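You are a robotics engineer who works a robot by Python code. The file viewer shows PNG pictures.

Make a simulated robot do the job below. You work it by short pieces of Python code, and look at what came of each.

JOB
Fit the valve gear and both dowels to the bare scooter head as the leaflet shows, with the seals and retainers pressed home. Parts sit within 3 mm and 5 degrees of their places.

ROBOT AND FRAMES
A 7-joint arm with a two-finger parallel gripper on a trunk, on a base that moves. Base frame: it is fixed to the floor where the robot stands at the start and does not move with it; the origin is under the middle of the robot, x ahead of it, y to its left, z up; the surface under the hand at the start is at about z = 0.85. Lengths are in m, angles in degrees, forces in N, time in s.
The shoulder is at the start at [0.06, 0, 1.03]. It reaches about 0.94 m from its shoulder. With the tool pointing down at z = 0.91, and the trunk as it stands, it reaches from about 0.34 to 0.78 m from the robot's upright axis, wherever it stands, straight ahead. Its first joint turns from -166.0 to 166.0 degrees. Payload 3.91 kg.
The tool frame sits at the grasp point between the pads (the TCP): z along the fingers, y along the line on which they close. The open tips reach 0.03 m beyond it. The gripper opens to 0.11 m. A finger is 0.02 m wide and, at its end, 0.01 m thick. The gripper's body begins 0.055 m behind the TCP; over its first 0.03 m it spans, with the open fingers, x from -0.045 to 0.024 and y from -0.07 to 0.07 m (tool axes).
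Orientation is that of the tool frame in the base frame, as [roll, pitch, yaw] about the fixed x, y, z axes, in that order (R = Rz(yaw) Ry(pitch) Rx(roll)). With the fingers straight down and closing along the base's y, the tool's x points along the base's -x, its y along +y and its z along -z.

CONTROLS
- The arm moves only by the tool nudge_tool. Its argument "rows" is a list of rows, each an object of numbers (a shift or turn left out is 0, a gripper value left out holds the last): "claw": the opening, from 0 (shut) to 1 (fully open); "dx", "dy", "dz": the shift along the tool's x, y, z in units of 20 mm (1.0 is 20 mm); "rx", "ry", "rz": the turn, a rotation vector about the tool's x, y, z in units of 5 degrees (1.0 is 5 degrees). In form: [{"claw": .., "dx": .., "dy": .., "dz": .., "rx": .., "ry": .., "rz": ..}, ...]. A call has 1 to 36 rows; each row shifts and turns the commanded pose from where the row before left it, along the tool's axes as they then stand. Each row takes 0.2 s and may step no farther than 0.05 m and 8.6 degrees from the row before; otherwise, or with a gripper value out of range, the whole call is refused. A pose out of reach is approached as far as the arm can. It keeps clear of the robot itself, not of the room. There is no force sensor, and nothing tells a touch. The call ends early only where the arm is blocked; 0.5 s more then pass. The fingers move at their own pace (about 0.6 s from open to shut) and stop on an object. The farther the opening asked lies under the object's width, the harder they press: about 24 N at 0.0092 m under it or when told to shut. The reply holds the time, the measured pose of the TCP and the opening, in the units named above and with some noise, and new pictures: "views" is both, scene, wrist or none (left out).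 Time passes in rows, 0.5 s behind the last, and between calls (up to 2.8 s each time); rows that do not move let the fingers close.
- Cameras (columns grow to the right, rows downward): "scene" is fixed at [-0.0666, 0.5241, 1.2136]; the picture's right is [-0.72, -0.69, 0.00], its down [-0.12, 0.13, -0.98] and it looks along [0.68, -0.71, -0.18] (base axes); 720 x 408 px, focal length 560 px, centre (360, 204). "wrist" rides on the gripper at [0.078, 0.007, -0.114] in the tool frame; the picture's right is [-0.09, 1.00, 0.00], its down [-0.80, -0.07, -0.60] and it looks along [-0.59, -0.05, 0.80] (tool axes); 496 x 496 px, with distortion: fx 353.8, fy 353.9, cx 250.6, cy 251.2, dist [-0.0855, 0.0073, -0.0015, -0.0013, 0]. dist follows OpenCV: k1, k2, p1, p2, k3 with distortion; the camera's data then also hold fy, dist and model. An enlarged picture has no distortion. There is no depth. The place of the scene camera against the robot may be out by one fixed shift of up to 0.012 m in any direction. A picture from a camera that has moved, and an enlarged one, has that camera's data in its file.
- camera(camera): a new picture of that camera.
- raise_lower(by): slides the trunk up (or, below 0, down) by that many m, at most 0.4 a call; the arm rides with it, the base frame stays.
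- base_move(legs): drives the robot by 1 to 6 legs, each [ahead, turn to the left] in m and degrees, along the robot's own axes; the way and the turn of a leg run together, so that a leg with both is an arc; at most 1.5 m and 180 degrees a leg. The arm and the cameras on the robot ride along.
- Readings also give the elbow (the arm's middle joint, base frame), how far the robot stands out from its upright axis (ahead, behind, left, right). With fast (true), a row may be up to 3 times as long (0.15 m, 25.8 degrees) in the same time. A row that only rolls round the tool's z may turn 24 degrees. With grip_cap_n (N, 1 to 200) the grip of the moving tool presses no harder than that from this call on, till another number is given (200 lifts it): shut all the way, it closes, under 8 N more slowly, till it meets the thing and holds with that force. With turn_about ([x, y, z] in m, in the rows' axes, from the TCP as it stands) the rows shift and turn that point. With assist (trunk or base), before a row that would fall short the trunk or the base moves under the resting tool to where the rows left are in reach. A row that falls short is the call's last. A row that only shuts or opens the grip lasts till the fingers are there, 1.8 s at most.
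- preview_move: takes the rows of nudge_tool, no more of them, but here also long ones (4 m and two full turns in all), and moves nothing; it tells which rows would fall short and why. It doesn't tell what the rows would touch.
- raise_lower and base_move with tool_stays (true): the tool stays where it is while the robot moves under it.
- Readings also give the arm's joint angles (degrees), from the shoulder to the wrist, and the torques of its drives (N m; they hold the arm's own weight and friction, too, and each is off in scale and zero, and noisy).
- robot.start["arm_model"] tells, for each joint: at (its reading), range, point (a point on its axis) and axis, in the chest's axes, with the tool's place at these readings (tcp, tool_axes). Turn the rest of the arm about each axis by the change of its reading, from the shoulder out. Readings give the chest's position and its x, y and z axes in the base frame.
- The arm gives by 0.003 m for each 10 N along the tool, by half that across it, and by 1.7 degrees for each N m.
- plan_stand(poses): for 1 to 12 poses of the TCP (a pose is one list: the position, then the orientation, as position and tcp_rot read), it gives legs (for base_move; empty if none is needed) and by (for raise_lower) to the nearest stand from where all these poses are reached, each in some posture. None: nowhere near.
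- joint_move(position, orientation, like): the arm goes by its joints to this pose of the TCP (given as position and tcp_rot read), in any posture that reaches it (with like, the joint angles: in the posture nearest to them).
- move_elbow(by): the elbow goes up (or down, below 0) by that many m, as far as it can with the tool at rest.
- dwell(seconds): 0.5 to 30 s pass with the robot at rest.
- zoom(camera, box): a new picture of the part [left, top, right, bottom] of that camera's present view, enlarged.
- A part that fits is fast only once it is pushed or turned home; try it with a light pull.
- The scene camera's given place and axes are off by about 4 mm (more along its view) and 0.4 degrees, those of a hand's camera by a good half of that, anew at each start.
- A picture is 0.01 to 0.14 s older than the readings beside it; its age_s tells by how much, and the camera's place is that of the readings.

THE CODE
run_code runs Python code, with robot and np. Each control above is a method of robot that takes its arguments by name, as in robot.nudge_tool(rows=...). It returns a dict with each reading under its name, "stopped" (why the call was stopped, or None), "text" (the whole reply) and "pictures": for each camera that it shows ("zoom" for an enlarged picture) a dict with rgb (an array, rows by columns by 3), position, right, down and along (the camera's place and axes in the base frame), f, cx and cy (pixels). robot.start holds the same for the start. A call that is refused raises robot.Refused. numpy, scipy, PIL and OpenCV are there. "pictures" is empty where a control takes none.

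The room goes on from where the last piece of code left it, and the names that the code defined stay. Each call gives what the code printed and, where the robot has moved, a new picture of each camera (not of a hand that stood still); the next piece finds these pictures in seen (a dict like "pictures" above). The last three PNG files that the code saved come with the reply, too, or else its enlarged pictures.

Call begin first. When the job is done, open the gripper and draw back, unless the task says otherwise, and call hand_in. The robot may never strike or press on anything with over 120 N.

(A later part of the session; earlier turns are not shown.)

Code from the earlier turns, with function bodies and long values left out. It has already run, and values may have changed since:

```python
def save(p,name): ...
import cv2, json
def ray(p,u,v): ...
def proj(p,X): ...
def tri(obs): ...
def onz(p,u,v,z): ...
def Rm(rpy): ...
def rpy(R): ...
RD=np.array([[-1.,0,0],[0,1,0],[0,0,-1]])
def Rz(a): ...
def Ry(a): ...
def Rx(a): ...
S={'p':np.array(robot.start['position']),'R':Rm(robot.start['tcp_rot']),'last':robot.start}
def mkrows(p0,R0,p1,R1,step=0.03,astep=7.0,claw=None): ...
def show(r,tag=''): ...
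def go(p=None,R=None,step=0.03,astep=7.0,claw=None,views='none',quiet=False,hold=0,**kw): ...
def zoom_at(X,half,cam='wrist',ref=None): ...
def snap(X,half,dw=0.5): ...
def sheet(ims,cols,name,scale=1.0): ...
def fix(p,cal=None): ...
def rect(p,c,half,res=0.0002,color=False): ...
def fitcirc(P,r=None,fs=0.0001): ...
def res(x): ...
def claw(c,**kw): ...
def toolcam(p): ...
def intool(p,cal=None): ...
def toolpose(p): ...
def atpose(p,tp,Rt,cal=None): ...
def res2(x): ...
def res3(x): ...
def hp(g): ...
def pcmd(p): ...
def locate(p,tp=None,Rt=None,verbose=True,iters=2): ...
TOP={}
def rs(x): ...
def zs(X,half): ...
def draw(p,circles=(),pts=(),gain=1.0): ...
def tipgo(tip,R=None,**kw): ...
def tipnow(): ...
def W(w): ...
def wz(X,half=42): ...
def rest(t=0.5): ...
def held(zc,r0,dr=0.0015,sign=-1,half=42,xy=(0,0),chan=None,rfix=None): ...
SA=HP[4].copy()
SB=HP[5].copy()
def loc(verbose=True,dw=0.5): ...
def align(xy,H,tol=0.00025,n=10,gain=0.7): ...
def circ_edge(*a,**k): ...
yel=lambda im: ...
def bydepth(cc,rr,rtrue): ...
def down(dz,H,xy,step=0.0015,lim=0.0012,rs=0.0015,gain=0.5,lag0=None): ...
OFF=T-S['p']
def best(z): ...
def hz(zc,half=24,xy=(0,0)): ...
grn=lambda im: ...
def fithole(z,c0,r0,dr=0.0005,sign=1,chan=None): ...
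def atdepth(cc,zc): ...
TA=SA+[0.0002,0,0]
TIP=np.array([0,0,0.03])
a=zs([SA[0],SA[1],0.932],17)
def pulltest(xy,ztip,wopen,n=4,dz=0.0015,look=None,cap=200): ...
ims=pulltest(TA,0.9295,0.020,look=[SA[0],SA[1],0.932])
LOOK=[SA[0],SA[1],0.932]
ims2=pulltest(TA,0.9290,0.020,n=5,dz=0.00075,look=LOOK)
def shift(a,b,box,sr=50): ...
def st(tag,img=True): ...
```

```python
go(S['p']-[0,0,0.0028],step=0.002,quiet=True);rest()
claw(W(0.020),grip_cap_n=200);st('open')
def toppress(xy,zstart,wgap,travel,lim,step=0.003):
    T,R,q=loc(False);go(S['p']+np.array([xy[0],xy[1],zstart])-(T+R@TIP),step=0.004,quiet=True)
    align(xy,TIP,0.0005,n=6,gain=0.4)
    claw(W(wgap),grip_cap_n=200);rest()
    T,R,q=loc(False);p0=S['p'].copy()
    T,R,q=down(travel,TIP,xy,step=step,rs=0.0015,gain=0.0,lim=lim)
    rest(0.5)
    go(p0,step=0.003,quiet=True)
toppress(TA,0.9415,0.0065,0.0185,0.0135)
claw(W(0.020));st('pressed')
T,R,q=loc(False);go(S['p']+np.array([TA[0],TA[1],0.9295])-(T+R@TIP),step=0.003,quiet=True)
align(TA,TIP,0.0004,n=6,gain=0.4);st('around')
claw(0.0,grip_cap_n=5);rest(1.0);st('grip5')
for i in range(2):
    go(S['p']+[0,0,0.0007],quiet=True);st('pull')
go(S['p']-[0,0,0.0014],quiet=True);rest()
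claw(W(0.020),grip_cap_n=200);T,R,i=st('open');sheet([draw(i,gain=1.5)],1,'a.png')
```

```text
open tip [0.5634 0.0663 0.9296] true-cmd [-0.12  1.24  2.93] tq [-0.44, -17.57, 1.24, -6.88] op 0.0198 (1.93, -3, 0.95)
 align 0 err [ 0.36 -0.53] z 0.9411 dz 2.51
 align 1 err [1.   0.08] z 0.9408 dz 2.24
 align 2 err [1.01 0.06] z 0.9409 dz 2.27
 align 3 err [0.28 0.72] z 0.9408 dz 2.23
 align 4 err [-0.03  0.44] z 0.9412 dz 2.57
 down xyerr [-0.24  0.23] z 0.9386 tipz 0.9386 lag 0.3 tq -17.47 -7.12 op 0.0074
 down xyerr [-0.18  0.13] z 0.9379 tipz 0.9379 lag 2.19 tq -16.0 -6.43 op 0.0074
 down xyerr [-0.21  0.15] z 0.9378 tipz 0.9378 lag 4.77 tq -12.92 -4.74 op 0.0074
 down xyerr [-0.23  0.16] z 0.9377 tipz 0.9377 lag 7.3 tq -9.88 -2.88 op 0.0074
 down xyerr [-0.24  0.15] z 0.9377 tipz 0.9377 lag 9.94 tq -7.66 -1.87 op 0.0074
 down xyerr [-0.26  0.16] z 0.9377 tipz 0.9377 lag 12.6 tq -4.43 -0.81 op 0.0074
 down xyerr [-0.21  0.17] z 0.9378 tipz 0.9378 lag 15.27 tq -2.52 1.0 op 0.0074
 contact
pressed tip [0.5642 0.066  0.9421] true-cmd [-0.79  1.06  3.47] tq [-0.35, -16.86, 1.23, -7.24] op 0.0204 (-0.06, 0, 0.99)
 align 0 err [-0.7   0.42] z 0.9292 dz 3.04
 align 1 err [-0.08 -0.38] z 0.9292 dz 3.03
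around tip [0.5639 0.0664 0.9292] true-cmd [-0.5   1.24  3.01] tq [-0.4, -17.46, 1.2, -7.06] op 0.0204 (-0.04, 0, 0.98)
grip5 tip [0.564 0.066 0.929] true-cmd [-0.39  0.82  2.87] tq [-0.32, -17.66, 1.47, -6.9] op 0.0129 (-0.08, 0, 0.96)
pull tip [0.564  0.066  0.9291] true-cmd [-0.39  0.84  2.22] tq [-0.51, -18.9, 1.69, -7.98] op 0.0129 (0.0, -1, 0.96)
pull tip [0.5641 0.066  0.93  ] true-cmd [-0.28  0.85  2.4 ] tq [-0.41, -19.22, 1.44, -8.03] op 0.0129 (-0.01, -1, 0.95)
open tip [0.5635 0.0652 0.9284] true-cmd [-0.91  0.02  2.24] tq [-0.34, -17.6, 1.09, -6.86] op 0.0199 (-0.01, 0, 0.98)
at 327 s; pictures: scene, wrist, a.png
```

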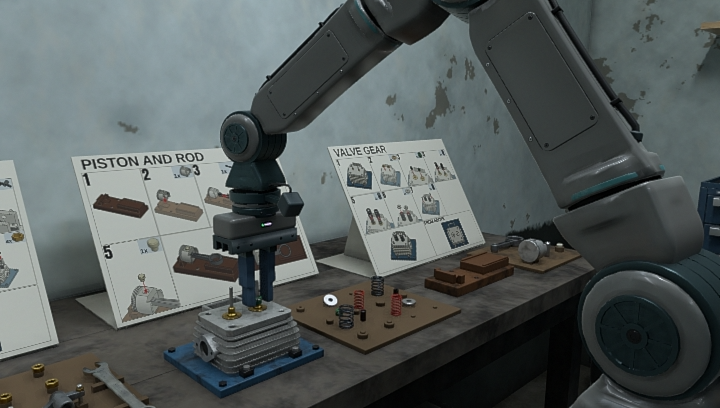

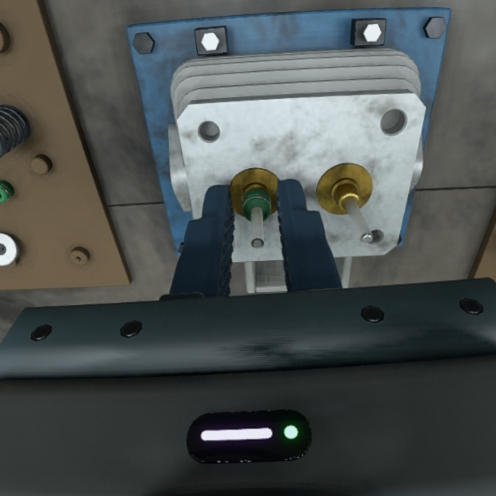

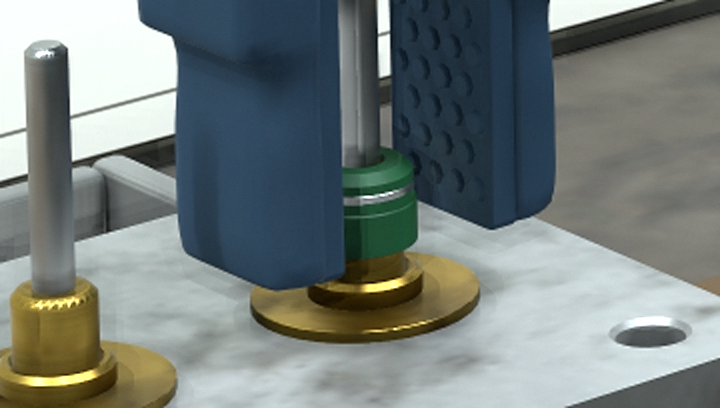

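```python
def leave(ztip=0.995,first=0.015):
    global OFF
    go(S['p']+[0,0,first],step=0.004,quiet=True)
    t=tipnow();tipgo([t[0],t[1],ztip],step=0.010,quiet=True)
    T,R,q=loc();OFF=T-S['p']-[0,0,0.0003];return q
leave()
c=TOP['seal2'].copy();c[2]=0.8672
tipgo([c[0],c[1],0.995],RD,claw=W(0.022),step=0.025)
tipgo([c[0],c[1],0.91],step=0.02)
tipgo([c[0],c[1],0.874],step=0.008);rest()
z=wz(c,35)
cw,rw=fithole(z,c,0.0029,0.0012,chan=grn)
ct,_=fithole(intool(z),S['R'].T@(cw-(S['p']+OFF)),0.0029,0.0012,chan=grn)
sheet([draw(z,[(cw,rw)],[tipnow()],1.5),draw(zs(c,22),pts=[tipnow()],gain=1.5)],2,'a.png')
```

```text
loc n 45 med 0.025 true [0.5632 0.0647 1.0258] true-cmd [-1.18 -0.52  2.95] rot [-0.03  0.02  0.14]
 t 332.8 pos [0.5745, -0.1079, 1.0236] rot [-179.9, 0.2, -179.8] open 0.0218 err_mm [-2.6  0.7  1.3] stopped None
 t 334.2 pos [0.5755, -0.1084, 0.9402] rot [-179.7, 0.1, -179.9] open 0.0218 err_mm [-1.6  0.2  2.9] stopped None
 t 335.7 pos [0.577, -0.1068, 0.9039] rot [-179.7, 0.1, -179.8] open 0.0218 err_mm [-0.1  1.8  2.6] stopped None
hole [ 575.15 -109.58  867.2 ] 2.77 0.007
hole [ 1.31 -1.79 36.8 ] 2.78 0.049
at 336 s; pictures: scene, wrist, a.png
```

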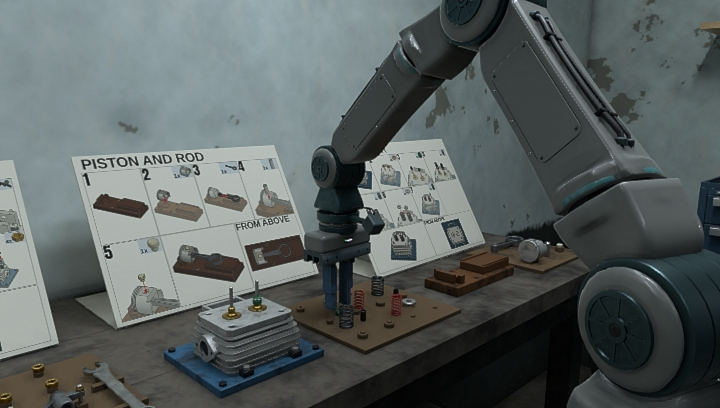

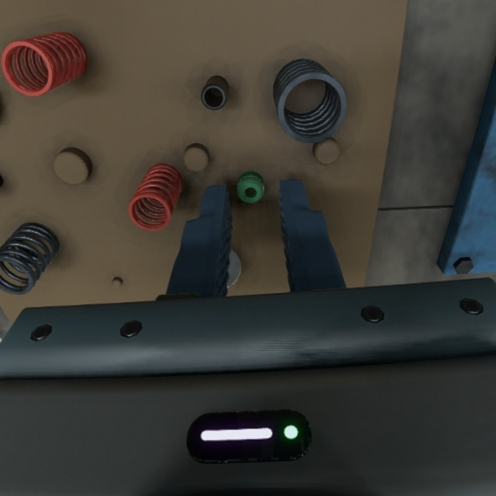

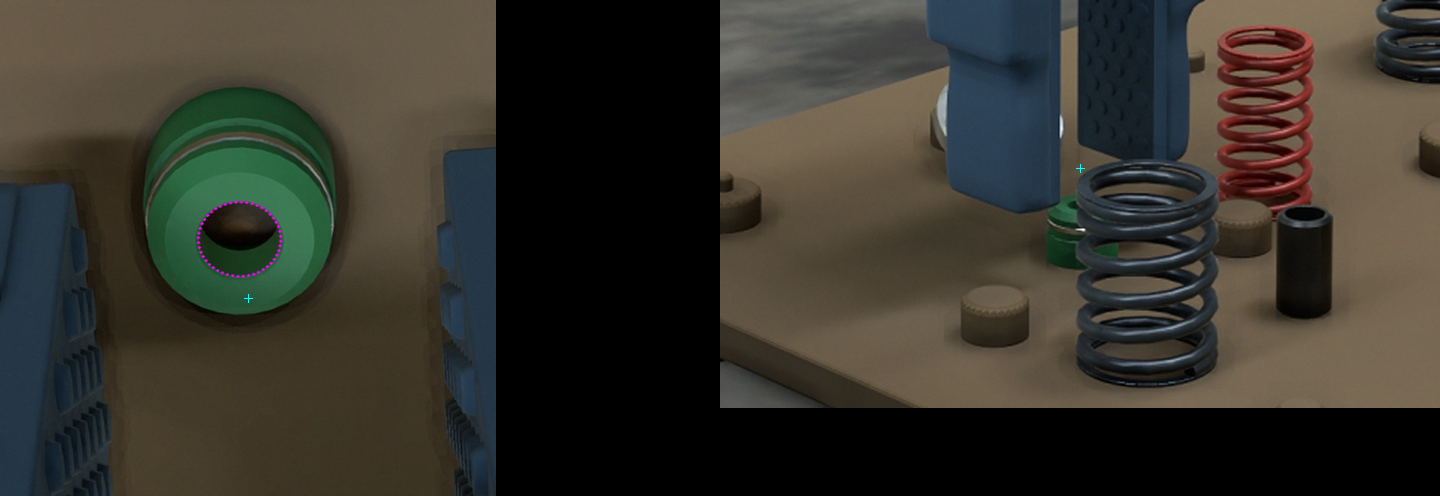

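```python
d=S['R']@np.array([ct[0]*0.8,ct[1]*0.8,0]);go(S['p']+d,quiet=True)
t=tipnow();tipgo([t[0],t[1],0.8597],step=0.004);rest()
r=claw(0.0,grip_cap_n=12);show(rest())
r=claw(0.0,grip_cap_n=200);show(rest())
t=tipnow();tipgo([t[0],t[1],0.90],step=0.006);r=rest();show(r)
z=hz(0.027)
best_=None
for x0 in np.arange(-0.002,0.0021,0.0005):
    P=circ_edge(z,[x0,0,0.0222],0.0028,0.0006,sign=1,chan=grn);c_,r_,e_=fitcirc(P)
    if abs(r_-0.0028)<0.00015 and (best_ is None or e_<best_[2]): best_=(c_,r_,e_)
cc,rr,e=best_;print(cc*1000,rr*1000,e*1000)
HELD=cc.copy()
tipgo([t[0],t[1],0.995],step=0.02)
tx=SB[:2]-(RD@HELD)[:2]
tipgo([tx[0],tx[1],0.995],step=0.025)
tipgo([tx[0],tx[1],0.967],step=0.005)
T,R,q=align(SB,HELD,0.0005,n=6,gain=0.45)
d=zs([SB[0],SB[1],0.963],17)
sheet([draw(z,[(cc,rr),(cc+[0,0,0.01],0.0065)],gain=1.8),draw(d,[(T+R@HELD,rr),(T+R@(HELD+[0,0,0.0102]),0.0065),(SB-[0,0,0.0005],0.0025)],gain=1.5)],2,'a.png')
```

```text
t 338.0 pos [0.5756, -0.109, 0.8903] rot [-179.7, 0.1, -179.8] open 0.0218 err_mm [-0.5  1.   3.3] stopped None
 t 339.9 pos [0.5758, -0.109, 0.8902] rot [-179.8, 0.1, -179.9] open 0.0122 err_mm [-0.3  1.   3.2] stopped None
 t 340.9 pos [0.5759, -0.109, 0.8901] rot [-179.8, 0.1, -179.8] open 0.0121 err_mm [-0.2  1.   3.1] stopped None
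 t 342.7 pos [0.5764, -0.111, 0.9304] rot [-179.8, 0.1, -179.9] open 0.0121 err_mm [ 0.3 -1.   3.1] stopped None
 t 343.2 pos [0.5765, -0.1107, 0.9302] rot [-179.8, 0.1, -179.9] open 0.0121 err_mm [ 0.4 -0.7  2.9] stopped None
[ 0.426  -0.0831 22.2   ] 2.7924425443623684 0.02006620882468737
 t 344.7 pos [0.5763, -0.1086, 1.0272] rot [-179.8, 0.1, -179.8] open 0.0121 err_mm [0.2 1.4 4.9] stopped None
 t 347.0 pos [0.5637, 0.1089, 1.0225] rot [-179.7, 0.1, -179.9] open 0.0121 err_mm [-2.5  0.3  0.2] stopped None
 t 348.6 pos [0.5652, 0.1099, 0.9972] rot [-179.7, 0.1, -179.9] open 0.0121 err_mm [-1.   1.3  2.9] stopped None
 align 0 err [-1.2  -1.54] z 0.9744 dz 2.23
 align 1 err [-0.97 -0.09] z 0.9742 dz 2.03
 align 2 err [ 0.38 -0.25] z 0.974 dz 1.9
at 351 s; pictures: scene, wrist, a.png
```

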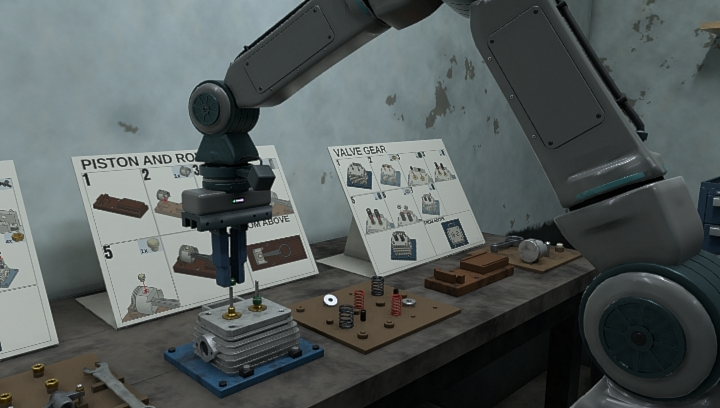

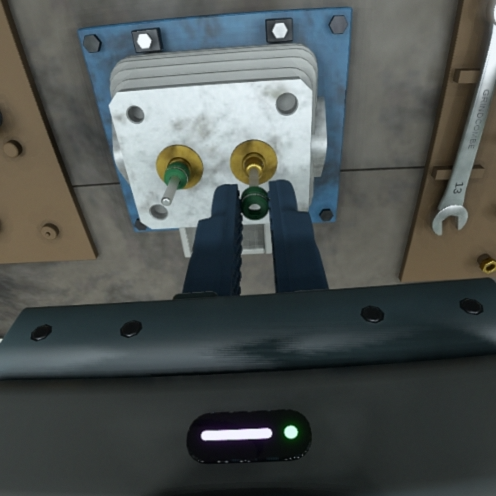

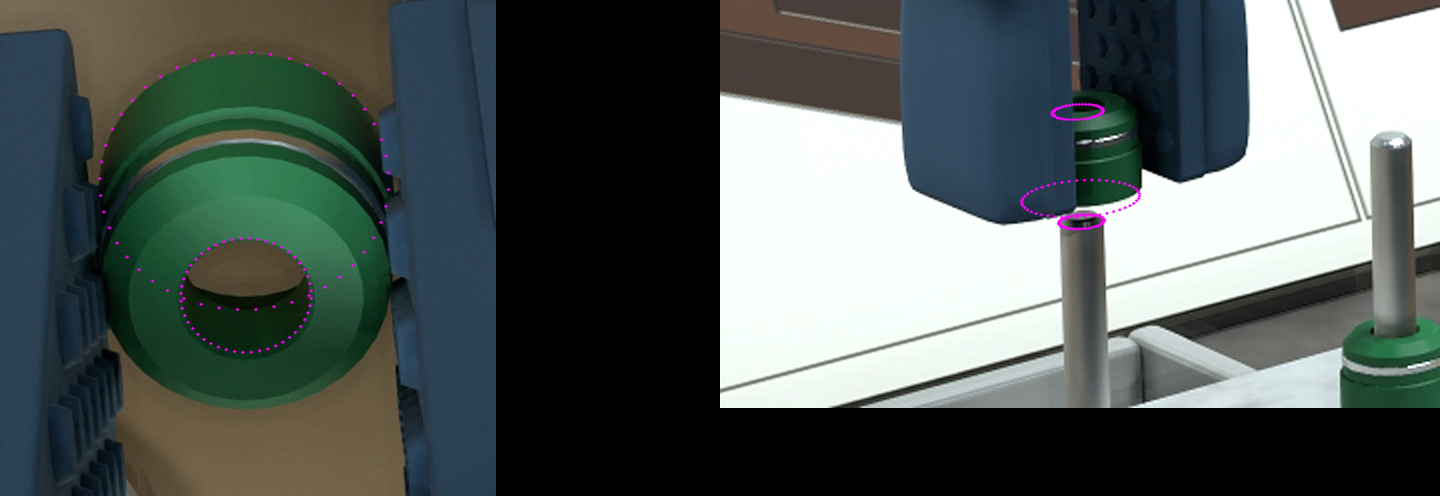

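```python
HELD=atdepth(cc,0.0216);TB=SB+[0.0004,0,0];TA=SA+[0.0004,0,0]
T,R,q=down(0.008,HELD,TB,step=0.003,rs=0.003,gain=0.35)
T,R,q=align(TB,HELD,0.0004,n=12,gain=0.35)
T,R,q=down(0.008,HELD,TB,step=0.002,rs=0.002,gain=0.2,lim=0.0018)
zz=atpose(wz([SB[0],SB[1],0.960],22),T,R)
d=zs([SB[0],SB[1],0.957],17)
sheet([draw(zz,[(T+R@HELD,rr),(TB,0.0017)],gain=1.5),draw(d,[(T+R@HELD,rr),(T+R@(HELD+[0,0,0.01]),0.0065)],gain=1.5)],2,'a.png')
```

```text
down xyerr [ 1.1  -0.35] z 0.9725 tipz 0.9641 lag 0.53 tq -17.57 -7.54 op 0.0121
 down xyerr [ 0.77 -0.59] z 0.9701 tipz 0.9617 lag 0.82 tq -17.4 -7.32 op 0.0121
 down xyerr [ 0.69 -0.7 ] z 0.9677 tipz 0.9593 lag 1.1 tq -17.63 -7.15 op 0.0121
 align 0 err [ 0.7  -0.69] z 0.9678 dz 3.02
 align 1 err [-0.07 -0.07] z 0.9676 dz 2.82
 down xyerr [-0.15 -0.17] z 0.9654 tipz 0.957 lag -0.16 tq -17.39 -7.49 op 0.0121
 down xyerr [0.32 0.22] z 0.963 tipz 0.9546 lag -0.56 tq -17.36 -7.64 op 0.0121
 down xyerr [0.24 0.12] z 0.9609 tipz 0.9525 lag -0.67 tq -17.72 -7.22 op 0.0121
 down xyerr [ 0.09 -0.01] z 0.9585 tipz 0.9501 lag -1.06 tq -17.63 -7.23 op 0.0121
at 360 s; pictures: scene, wrist, a.png
```

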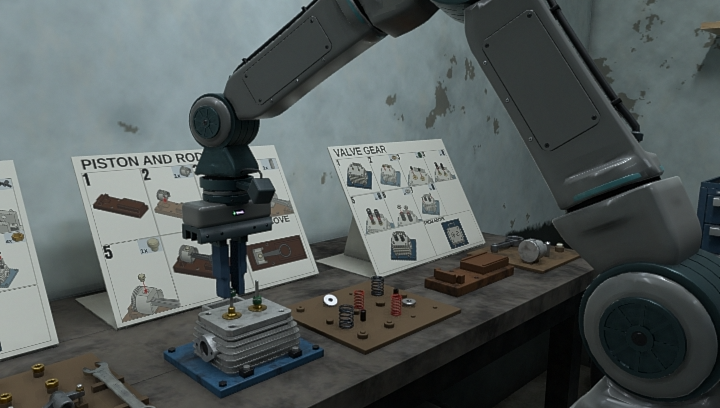

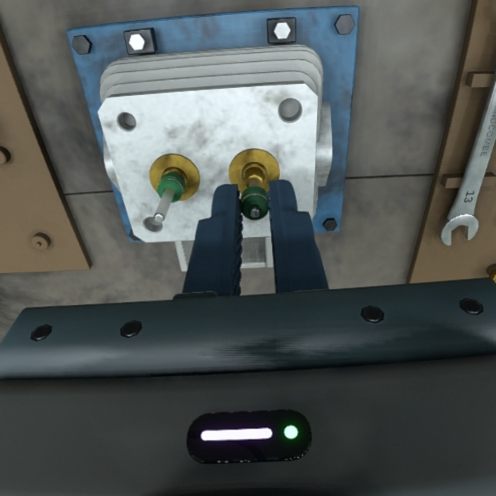

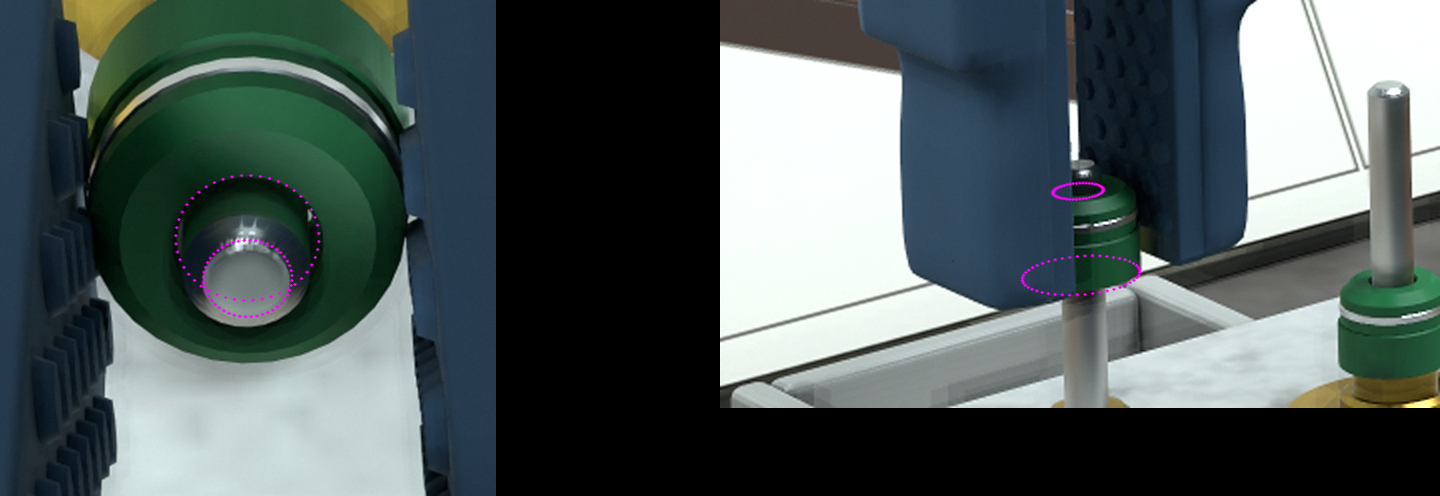

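```python
T,R,q=down(0.013,HELD,TB,step=0.0033,rs=0.0033,gain=0.25,lim=0.002)
T,R,q=down((T+R@HELD)[2]-0.9375,HELD,TB,step=0.002,rs=0.002,gain=0.2,lim=0.002)
assert (T+R@HELD)[2]<0.9395
claw(W(0.020));rest()
LOOK=[SB[0],SB[1],0.932]
loose=zs(LOOK,17)
toppress(TB,0.9415,0.0065,0.0185,0.0135)
claw(W(0.020));rest();a=zs(LOOK,17)
print('loose vs pressed',shift(a,loose,(372,178,408,216)))
T,R,q=loc(False);go(S['p']+np.array([TB[0],TB[1],0.9295])-(T+R@TIP),step=0.003,quiet=True)
align(TB,TIP,0.0004,n=6,gain=0.4);st('around')
claw(0.0,grip_cap_n=5);rest(1.0);st('grip5')
for i in range(2):
    go(S['p']+[0,0,0.0007],quiet=True);st('pull')
go(S['p']-[0,0,0.0014],quiet=True);rest()
claw(W(0.020),grip_cap_n=200);T,R,i=st('open');sheet([draw(loose,gain=1.5),draw(i,gain=1.5)],2,'a.png')
```

```text
down xyerr [-0.01 -0.13] z 0.9553 tipz 0.9469 lag 0.01 tq -17.61 -7.04 op 0.0121
 down xyerr [0.39 0.33] z 0.9517 tipz 0.9433 lag -0.31 tq -17.2 -7.11 op 0.0121
 down xyerr [0.31 0.24] z 0.9492 tipz 0.9408 lag 0.38 tq -17.72 -7.13 op 0.0121
 down xyerr [-0.33 -0.26] z 0.946 tipz 0.9376 lag 0.5 tq -18.13 -7.53 op 0.0121
 down xyerr [-0.37 -0.33] z 0.9447 tipz 0.9363 lag 0.34 tq -17.73 -7.25 op 0.0121
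 down xyerr [-0.28 -0.24] z 0.9428 tipz 0.9344 lag 0.12 tq -17.53 -7.17 op 0.0121
 down xyerr [-0.26 -0.27] z 0.9416 tipz 0.9332 lag 0.67 tq -17.72 -7.06 op 0.0121
 down xyerr [0.28 0.23] z 0.9395 tipz 0.9311 lag 0.24 tq -17.14 -7.55 op 0.0121
 down xyerr [0.21 0.14] z 0.9382 tipz 0.9298 lag 0.72 tq -18.03 -7.07 op 0.0121
 align 0 err [-0.34  0.08] z 0.942 dz 3.36
 down xyerr [-0.47 -0.09] z 0.9396 tipz 0.9396 lag 0.45 tq -18.0 -7.34 op 0.0066
 down xyerr [-0.76 -0.3 ] z 0.9378 tipz 0.9378 lag 1.29 tq -15.73 -5.78 op 0.0066
 down xyerr [-0.71 -0.29] z 0.9378 tipz 0.9378 lag 3.92 tq -13.27 -3.9 op 0.0066
 down xyerr [-0.73 -0.32] z 0.9378 tipz 0.9378 lag 6.49 tq -10.88 -2.9 op 0.0066
 down xyerr [-0.76 -0.32] z 0.9378 tipz 0.9378 lag 9.17 tq -7.67 -1.86 op 0.0066
 down xyerr [-0.74 -0.31] z 0.9377 tipz 0.9377 lag 11.69 tq -5.89 -0.09 op 0.0066
 down xyerr [-0.73 -0.31] z 0.9376 tipz 0.9376 lag 14.29 tq -2.76 1.57 op 0.0066
 contact
loose vs pressed (1.95, 2, 0.98)
 align 0 err [-0.8   0.09] z 0.9291 dz 3.36
 align 1 err [-0.09  0.7 ] z 0.9283 dz 2.52
 align 2 err [-0.12  0.67] z 0.9282 dz 2.42
 align 3 err [-0.13  0.67] z 0.9282 dz 2.39
 align 4 err [-0.2  -0.84] z 0.9281 dz 2.32
 align 5 err [ 0.44 -0.27] z 0.928 dz 2.24
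around tip [0.5645 0.1083 0.928 ] true-cmd [-0.82  0.49  2.19] tq [-0.32, -17.93, 1.35, -7.03] op 0.0205 (0.01, 0, 0.98)
grip5 tip [0.5646 0.108  0.9281] true-cmd [-0.76  0.33  2.33] tq [-1.63, -18.84, 2.72, -7.36] op 0.013 (0.12, 0, 0.94)
pull tip [0.5645 0.1079 0.9281] true-cmd [-0.8   0.31  1.64] tq [-1.66, -19.0, 2.78, -7.38] op 0.013 (0.12, 0, 0.93)
pull tip [0.5643 0.1079 0.9289] true-cmd [-1.02  0.36  1.73] tq [-1.76, -19.82, 2.65, -7.57] op 0.013 (0.07, 0, 0.93)
open tip [0.5637 0.1075 0.9288] true-cmd [-1.71 -0.07  3.  ] tq [-0.45, -18.01, 1.38, -6.97] op 0.0198 (-0.0, 0, 0.98)
at 399 s; pictures: scene, wrist, a.png
```

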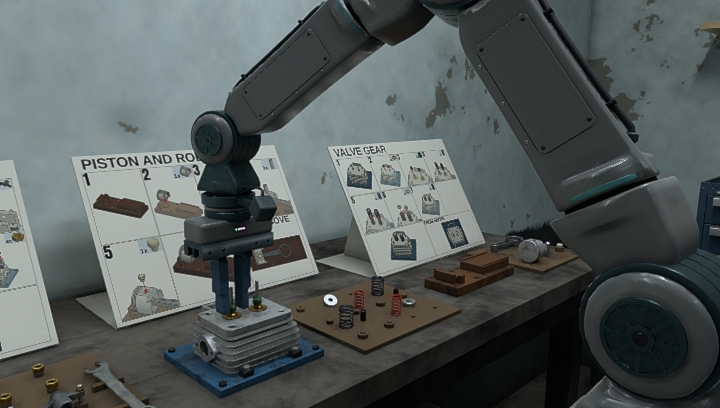

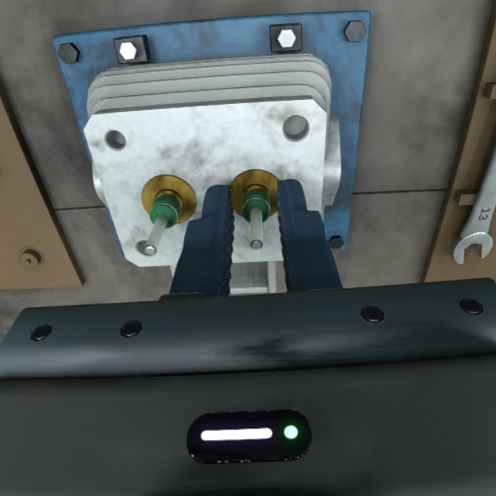

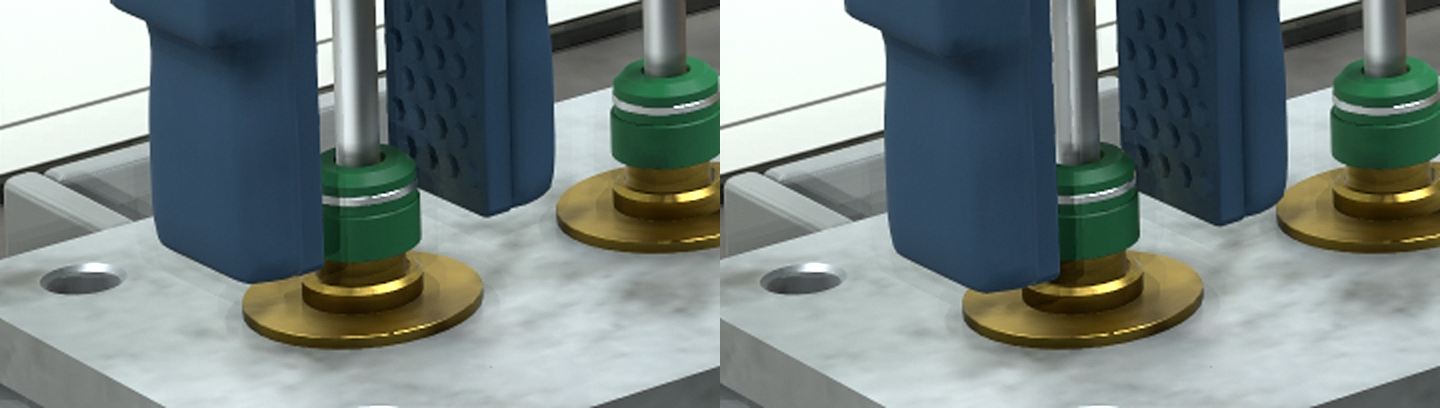

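```python
leave(1.005)
red=lambda im: im[...,0]
def ringfit(z,c,r0,span=0.002,sign=-1,chan=None,tol=0.0003,dr=0.0006):
    b=None
    for x0 in np.arange(-span,span+1e-6,0.0005):
        for y0 in np.arange(-span,span+1e-6,0.001):
            P=circ_edge(z,np.array(c)+[x0,y0,0],r0,dr,sign=sign,chan=chan,n=48)
            if len(P)<24: continue
            c_,r_,e_=fitcirc(P);d=np.abs(np.linalg.norm(P[:,:2]-c_[:2],axis=1)-r_);sc_=(d<0.00008).sum()
            if abs(r_-r0)<tol and (b is None or sc_>b[2]): b=(c_,r_,sc_)
    print('ring',(b[0]*1000).round(2),round(b[1]*1000,2),b[2]);return b[0],b[1]
def hover(k,ztop,wopen,R=RD,gap=0.006):
    c=TOP[k].copy();c[2]=ztop
    t=tipnow();tipgo([c[0],c[1],t[2]],R,claw=W(wopen),step=0.025,quiet=True)
    tipgo([c[0],c[1],ztop+0.035],step=0.02,quiet=True)
    tipgo([c[0],c[1],ztop+gap],step=0.008);rest()
    return c,wz(c,40)
c,z=hover('in1',0.889,0.027)
ct,rt=ringfit(intool(z),[0,0,0.036],0.0088,chan=red,tol=0.0006)
sheet([draw(intool(z),[(ct,rt)],[],1.5),draw(zs(c-[0,0,0.008],22),pts=[tipnow()],gain=1.5)],2,'a.png')
```

```text
loc n 51 med 0.025 true [0.5644 0.1083 1.0355] true-cmd [-0.91  0.5   3.11] rot [-0.08 -0.03  0.14]
 t 408.2 pos [0.5697, -0.1502, 0.9257] rot [-179.8, 0.2, -179.8] open 0.0269 err_mm [-1.4  1.3  3.5] stopped None
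ring [-0.05 -0.63 36.  ] 8.85 43
at 409 s; pictures: scene, wrist, a.png
```

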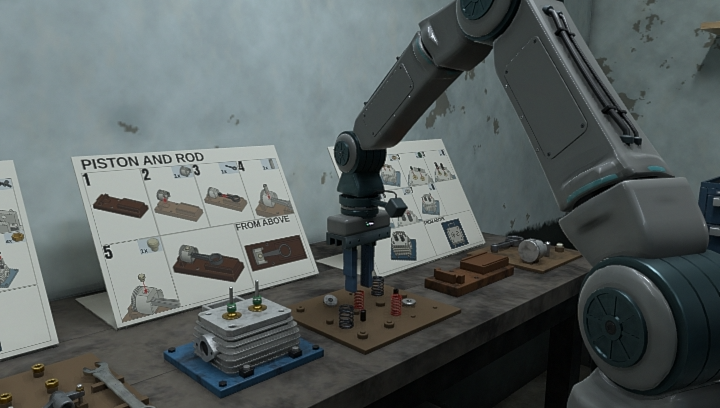

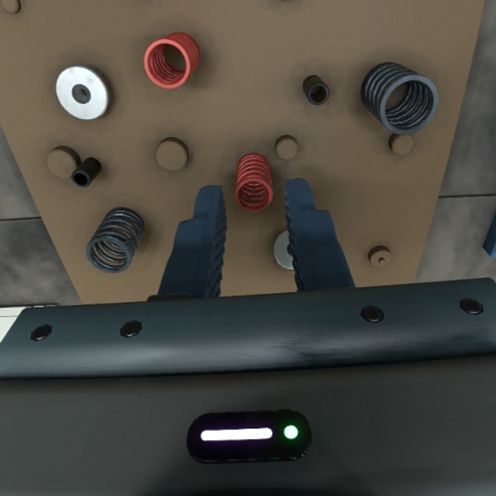

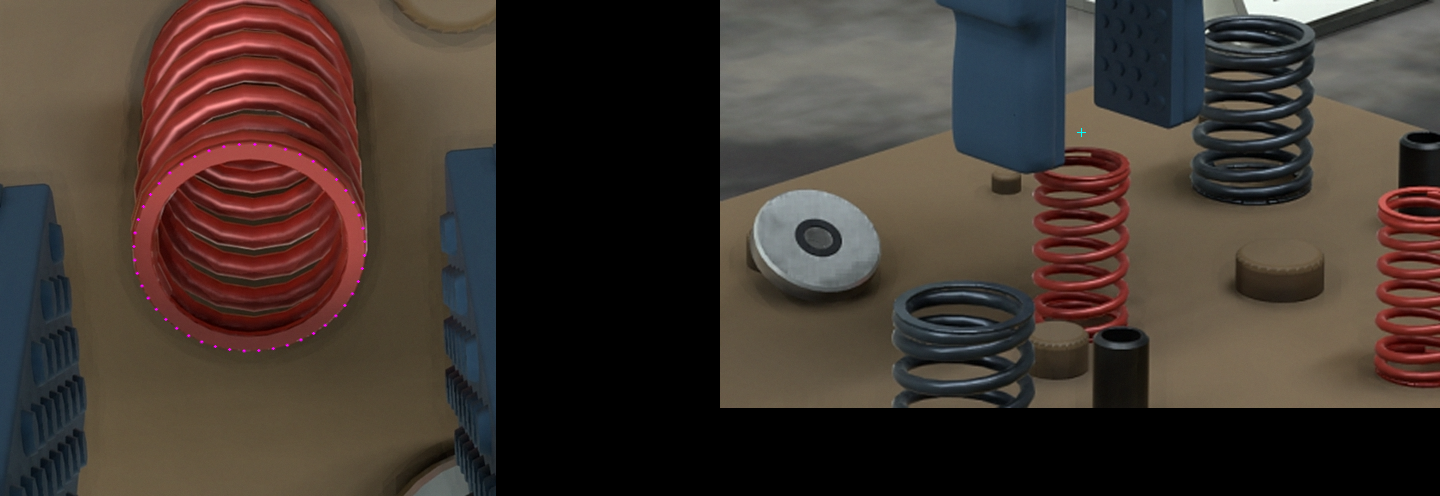

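```python
def grab(ct,ztip,cap,zlift=1.005,cap2=None):
    d=S['R']@np.array([ct[0]*0.8,ct[1]*0.8,0]);t=tipnow()+d
    tipgo([t[0],t[1],ztip],step=0.004);rest()
    claw(0.0,grip_cap_n=cap);show(rest(0.8))
    if cap2: claw(0.0,grip_cap_n=cap2);show(rest())
    tipgo([t[0],t[1],ztip+0.012],step=0.004,quiet=True)
    tipgo([t[0],t[1],zlift],step=0.015,quiet=True);show(rest())
grab(ct,0.876,7,cap2=14)
z=hz(0.03,42)
cc,rr=ringfit(z,[0,0,0.017],0.00885,chan=red,span=0.0015)
HELD=cc.copy();BOT=cc+[0,0,0.032]
tx=TA[:2]-(RD@HELD)[:2]
tipgo([tx[0],tx[1],1.005],step=0.02)
tipgo([tx[0],tx[1],0.9855],step=0.005)
T,R,q=align(TA,BOT,0.0006,n=5,gain=0.45)
d=zs([SA[0],SA[1],0.972],20)
sheet([draw(z,[(cc,rr),(BOT,rr)],gain=1.5),draw(d,[(T+R@HELD,rr),(T+R@BOT,rr),(SA,0.0025)],gain=1.3)],2,'a.png')
```

```text
t 410.3 pos [0.5703, -0.1506, 0.9067] rot [-179.8, 0.1, -179.8] open 0.0269 err_mm [-0.8  1.4  3.5] stopped None
 t 412.7 pos [0.5704, -0.1507, 0.9063] rot [-179.9, 0.1, -179.8] open 0.0177 err_mm [-0.7  1.3  3.1] stopped None
 t 413.7 pos [0.5704, -0.1507, 0.9063] rot [-179.9, 0.1, -179.8] open 0.0175 err_mm [-0.7  1.3  3.1] stopped None
 t 417.2 pos [0.5709, -0.1513, 1.0351] rot [-179.9, 0.1, -179.8] open 0.0175 err_mm [-0.2  0.7  2.9] stopped None
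ring [ 0.68 -0.06 17.  ] 8.82 36
 t 419.8 pos [0.5638, 0.0679, 1.033] rot [-179.8, 0.1, -179.8] open 0.0175 err_mm [-1.8  2.3  0.8] stopped None
 t 421.0 pos [0.5634, 0.0654, 1.0144] rot [-179.8, 0.1, -179.8] open 0.0175 err_mm [-2.2 -0.2  1.7] stopped None
 align 0 err [0.05 0.56] z 0.9659 dz 2.22
at 422 s; pictures: scene, wrist, a.png
```

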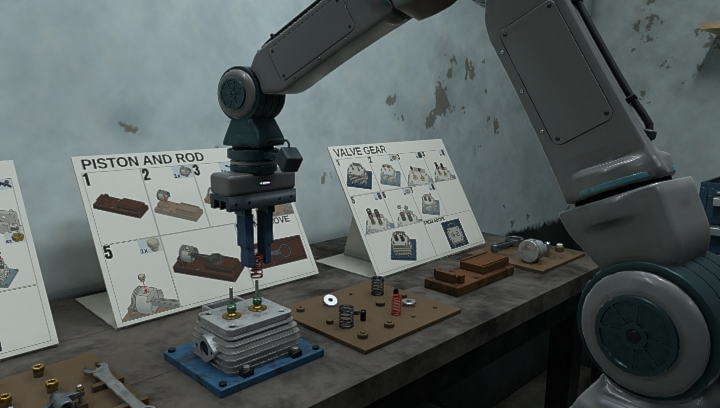

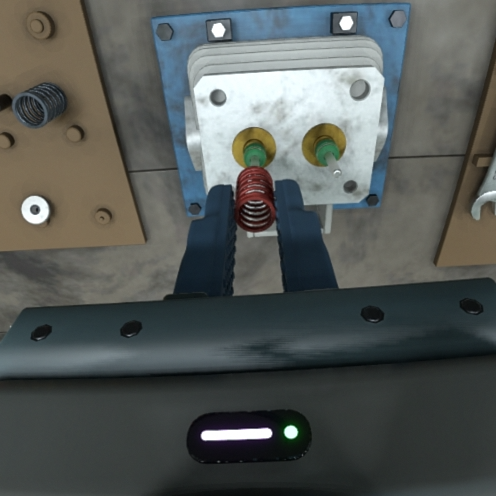

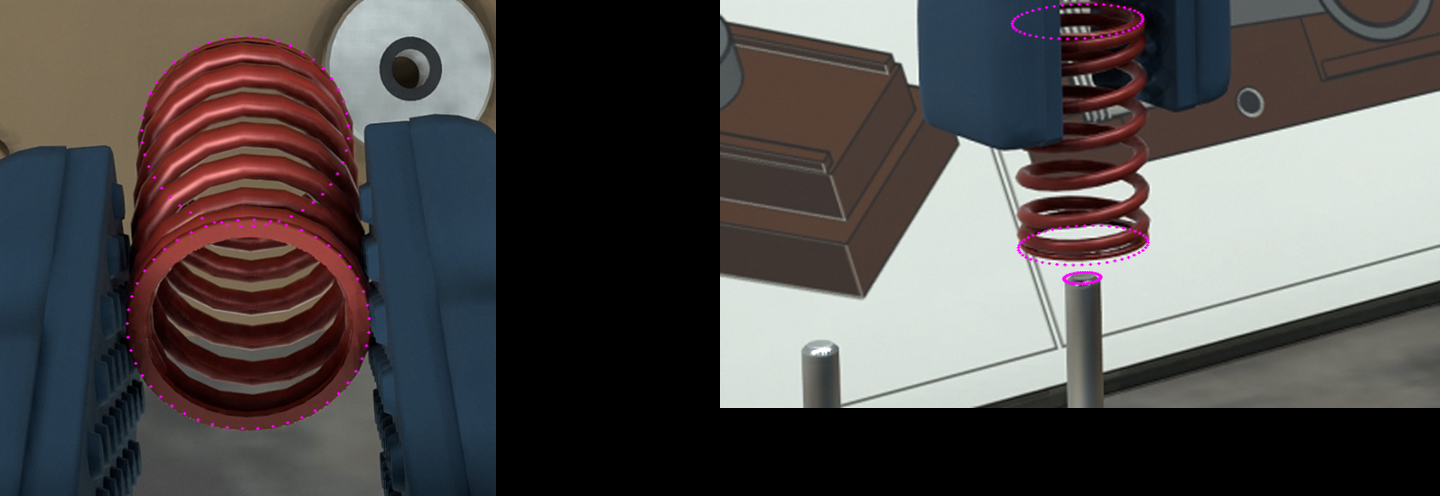

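```python
def setspring(TG,BOT,wopen,zmid=0.9405,tol=0.0004):
    T,R,q=loc(False,0)
    go(S['p']-[0,0,(T+R@BOT)[2]-zmid],step=0.004,quiet=True)
    T,R,q=align(TG,BOT,tol,n=10,gain=0.38)
    T,R,q=down((T+R@BOT)[2]-0.9215,BOT,TG,step=0.0025,rs=0.0025,gain=0.25,lim=0.0018)
    look=[TG[0],TG[1],0.935];i1=zs(look,22)
    zb=(T+R@BOT)[2]
    if zb<0.9235:
        claw(W(wopen),grip_cap_n=200);rest(0.8)
    else: print('NOT DOWN',zb)
    sheet([draw(i1,gain=1.5),draw(zs(look,22),gain=1.5)],2,'a.png')
setspring(TA,BOT,0.025)
```

```text
align 0 err [0.25 0.58] z 0.9414 dz 3.09
 align 1 err [-0.52 -0.22] z 0.9413 dz 3.01
 align 2 err [-0.54 -0.23] z 0.9413 dz 3.04
 align 3 err [0.1  0.41] z 0.9412 dz 2.9
 align 4 err [0.12 0.39] z 0.9411 dz 2.86
 align 5 err [ 0.76 -0.44] z 0.9411 dz 2.79
 align 6 err [ 0.74 -0.39] z 0.941 dz 2.75
 align 7 err [-0.    0.29] z 0.9409 dz 2.6
 down xyerr [-0.02  0.18] z 0.9387 tipz 0.9577 lag 0.28 tq -17.49 -7.3 op 0.0177
 down xyerr [-0.08  0.1 ] z 0.9366 tipz 0.9556 lag 0.59 tq -17.41 -7.06 op 0.0177
 down xyerr [-0.32 -0.1 ] z 0.9339 tipz 0.9529 lag 0.26 tq -17.43 -7.49 op 0.0177
 down xyerr [0.34 0.54] z 0.9317 tipz 0.9507 lag 0.54 tq -17.37 -7.08 op 0.0177
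 down xyerr [0.07 0.17] z 0.929 tipz 0.948 lag 0.28 tq -17.32 -7.42 op 0.0177
 down xyerr [0.07 0.09] z 0.9269 tipz 0.9459 lag 0.54 tq -17.39 -7.17 op 0.0177
 down xyerr [0.02 0.03] z 0.9237 tipz 0.9427 lag -0.18 tq -17.61 -7.2 op 0.0177
 down xyerr [-0.17 -0.13] z 0.9212 tipz 0.9402 lag -0.28 tq -17.5 -7.07 op 0.0177
at 440 s; pictures: scene, wrist, a.png
```

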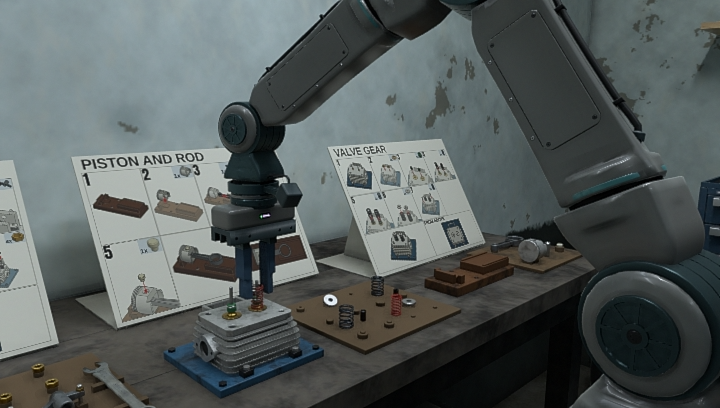

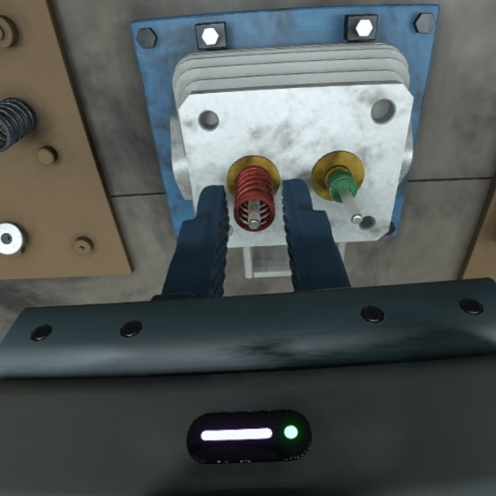

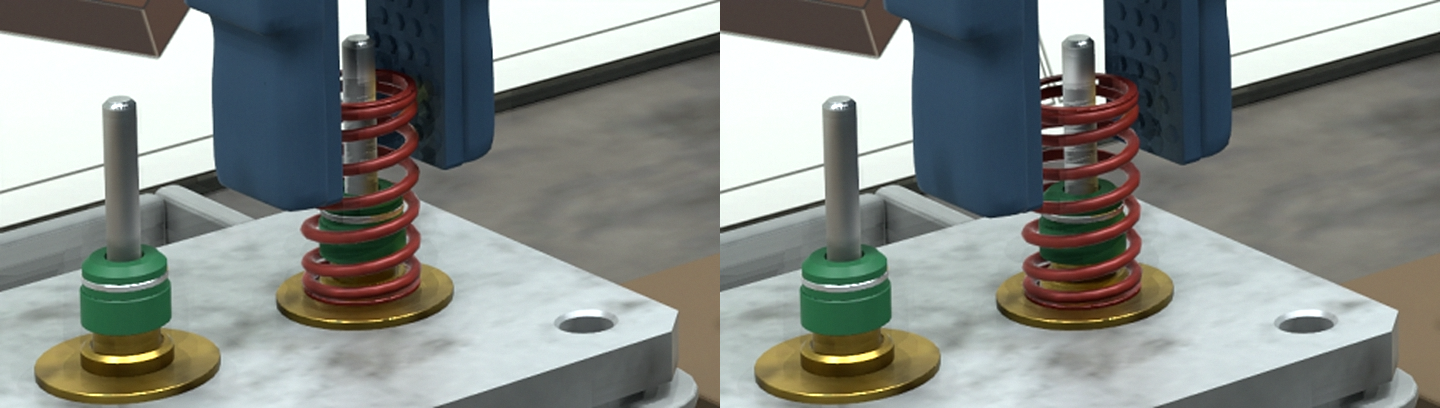

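```python
leave(1.005,0.02)
c,z=hover('in2',0.889,0.027)
ct,rt=ringfit(intool(z),[0,0,0.036],0.00885,chan=red,tol=0.0004)
grab(ct,0.876,7,cap2=14)
z=hz(0.03,42)
cc,rr=ringfit(z,[0,0,0.0168],0.00885,chan=red,span=0.0015)
HELD=cc.copy();BOT=cc+[0,0,0.0318]
tx=TB[:2]-(RD@HELD)[:2]
tipgo([tx[0],tx[1],1.005],step=0.025)
tipgo([tx[0],tx[1],0.9855],step=0.005)
T,R,q=align(TB,BOT,0.0006,n=5,gain=0.45)
d=zs([SB[0],SB[1],0.972],20)
sheet([draw(z,[(cc,rr),(BOT,rr)],gain=1.5),draw(d,[(T+R@HELD,rr),(T+R@BOT,rr),(SB,0.0025)],gain=1.3)],2,'a.png')
```

```text
loc n 48 med 0.024 true [0.5648 0.0665 1.0357] true-cmd [-1.17  0.52  3.5 ] rot [-0.04  0.06  0.15]
 t 448.6 pos [0.5116, -0.1807, 0.9252] rot [-179.8, 0.1, -179.7] open 0.0268 err_mm [-0.1 -0.7  3.4] stopped None
ring [ 1.5   0.65 36.  ] 8.86 45
 t 450.6 pos [0.511, -0.179, 0.9063] rot [-179.8, 0.1, -179.7] open 0.0268 err_mm [0.5 0.5 3.5] stopped None
 t 452.9 pos [0.5111, -0.179, 0.9063] rot [-179.8, 0.1, -179.7] open 0.0175 err_mm [0.6 0.5 3.5] stopped None
 t 453.9 pos [0.5112, -0.179, 0.9063] rot [-179.8, 0.1, -179.7] open 0.0174 err_mm [0.7 0.5 3.5] stopped None
 t 457.4 pos [0.5108, -0.18, 1.0358] rot [-179.8, 0.1, -179.7] open 0.0174 err_mm [ 0.3 -0.5  4. ] stopped None
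ring [-0.36 -0.07 16.8 ] 8.81 40
 t 460.2 pos [0.5634, 0.1078, 1.0336] rot [-179.7, 0.1, -179.7] open 0.0174 err_mm [-2.4  0.3  1.8] stopped None
 t 461.5 pos [0.563, 0.1072, 1.014] rot [-179.8, 0.1, -179.7] open 0.0174 err_mm [-2.8 -0.3  1.7] stopped None
 align 0 err [0.02 0.45] z 0.9649 dz 1.23
at 462 s; pictures: scene, wrist, a.png
```

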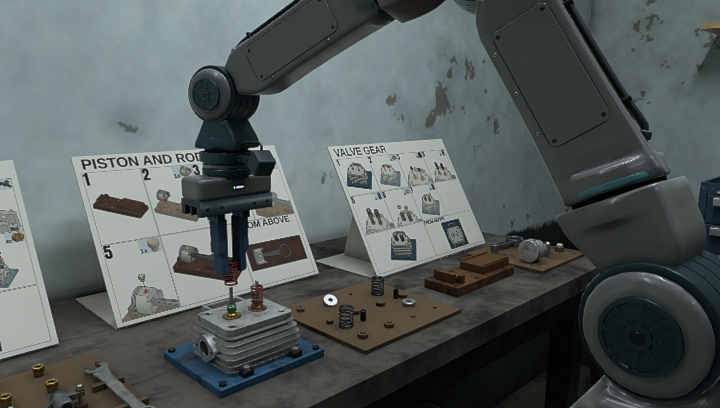

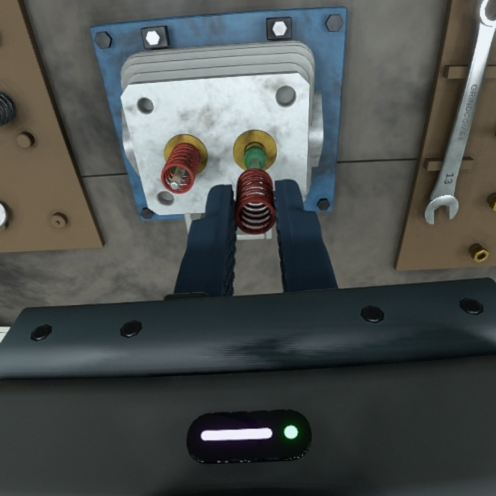

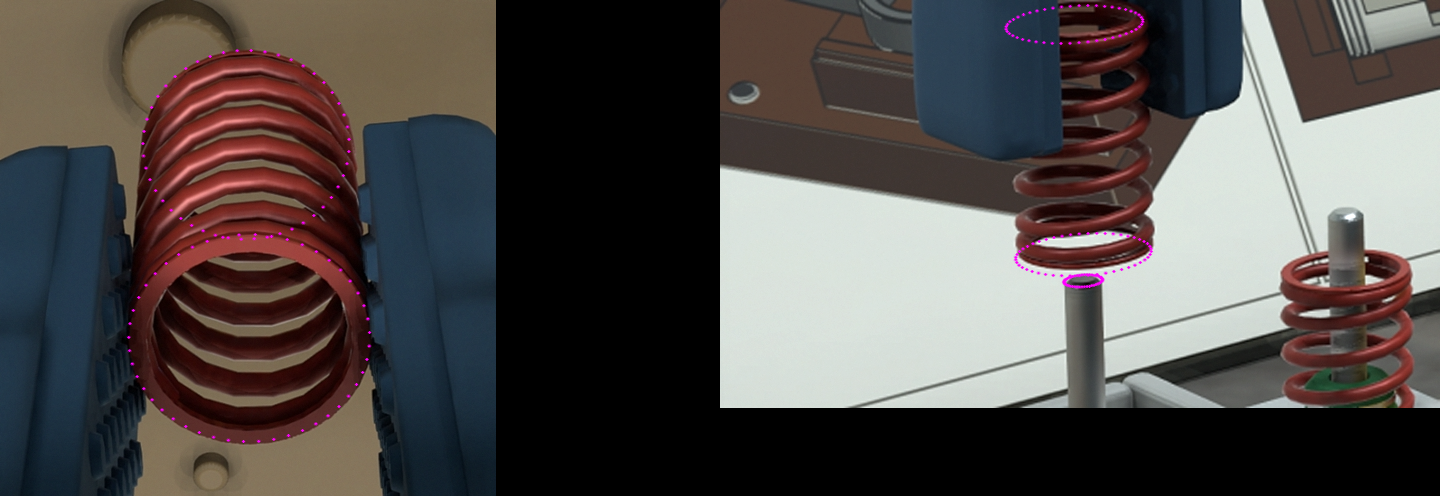

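```python
HELD=atdepth(cc,0.0163);BOT=HELD+[0,0,0.0318]
setspring(TB,BOT,0.025)
```

```text
align 0 err [0.1  1.02] z 0.9412 dz 2.0
 align 1 err [-0.69  0.23] z 0.941 dz 1.79
 align 2 err [-0.01  0.84] z 0.941 dz 1.85
 align 3 err [-0.01  0.83] z 0.941 dz 1.81
 align 4 err [ 0.61 -0.02] z 0.9408 dz 1.64
 align 5 err [ 0.51 -0.13] z 0.9416 dz 2.43
 align 6 err [-0.98 -0.2 ] z 0.9414 dz 2.23
 align 7 err [-0.3   0.42] z 0.9414 dz 2.2
 align 8 err [-0.29  0.42] z 0.9414 dz 2.24
 align 9 err [ 0.18 -0.45] z 0.941 dz 1.83
 down xyerr [ 0.17 -0.55] z 0.939 tipz 0.9571 lag 0.38 tq -17.92 -7.5 op 0.0174
 down xyerr [-0.    0.61] z 0.9365 tipz 0.9546 lag 0.31 tq -17.52 -7.34 op 0.0174
 down xyerr [-0.01  0.53] z 0.9344 tipz 0.9525 lag 0.71 tq -17.95 -7.24 op 0.0174
 down xyerr [ 0.56 -0.29] z 0.9323 tipz 0.9504 lag 0.98 tq -17.63 -7.3 op 0.0174
 down xyerr [ 0.4  -0.44] z 0.9298 tipz 0.9479 lag 0.97 tq -17.87 -7.06 op 0.0174
 down xyerr [ 0.32 -0.51] z 0.9266 tipz 0.9447 lag 0.24 tq -17.92 -7.33 op 0.0174
 down xyerr [0.26 0.53] z 0.9241 tipz 0.9422 lag 0.11 tq -17.53 -7.29 op 0.0174
 down xyerr [0.12 0.39] z 0.9226 tipz 0.9407 lag 1.1 tq -17.64 -7.14 op 0.0174
at 483 s; pictures: scene, wrist, a.png
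```

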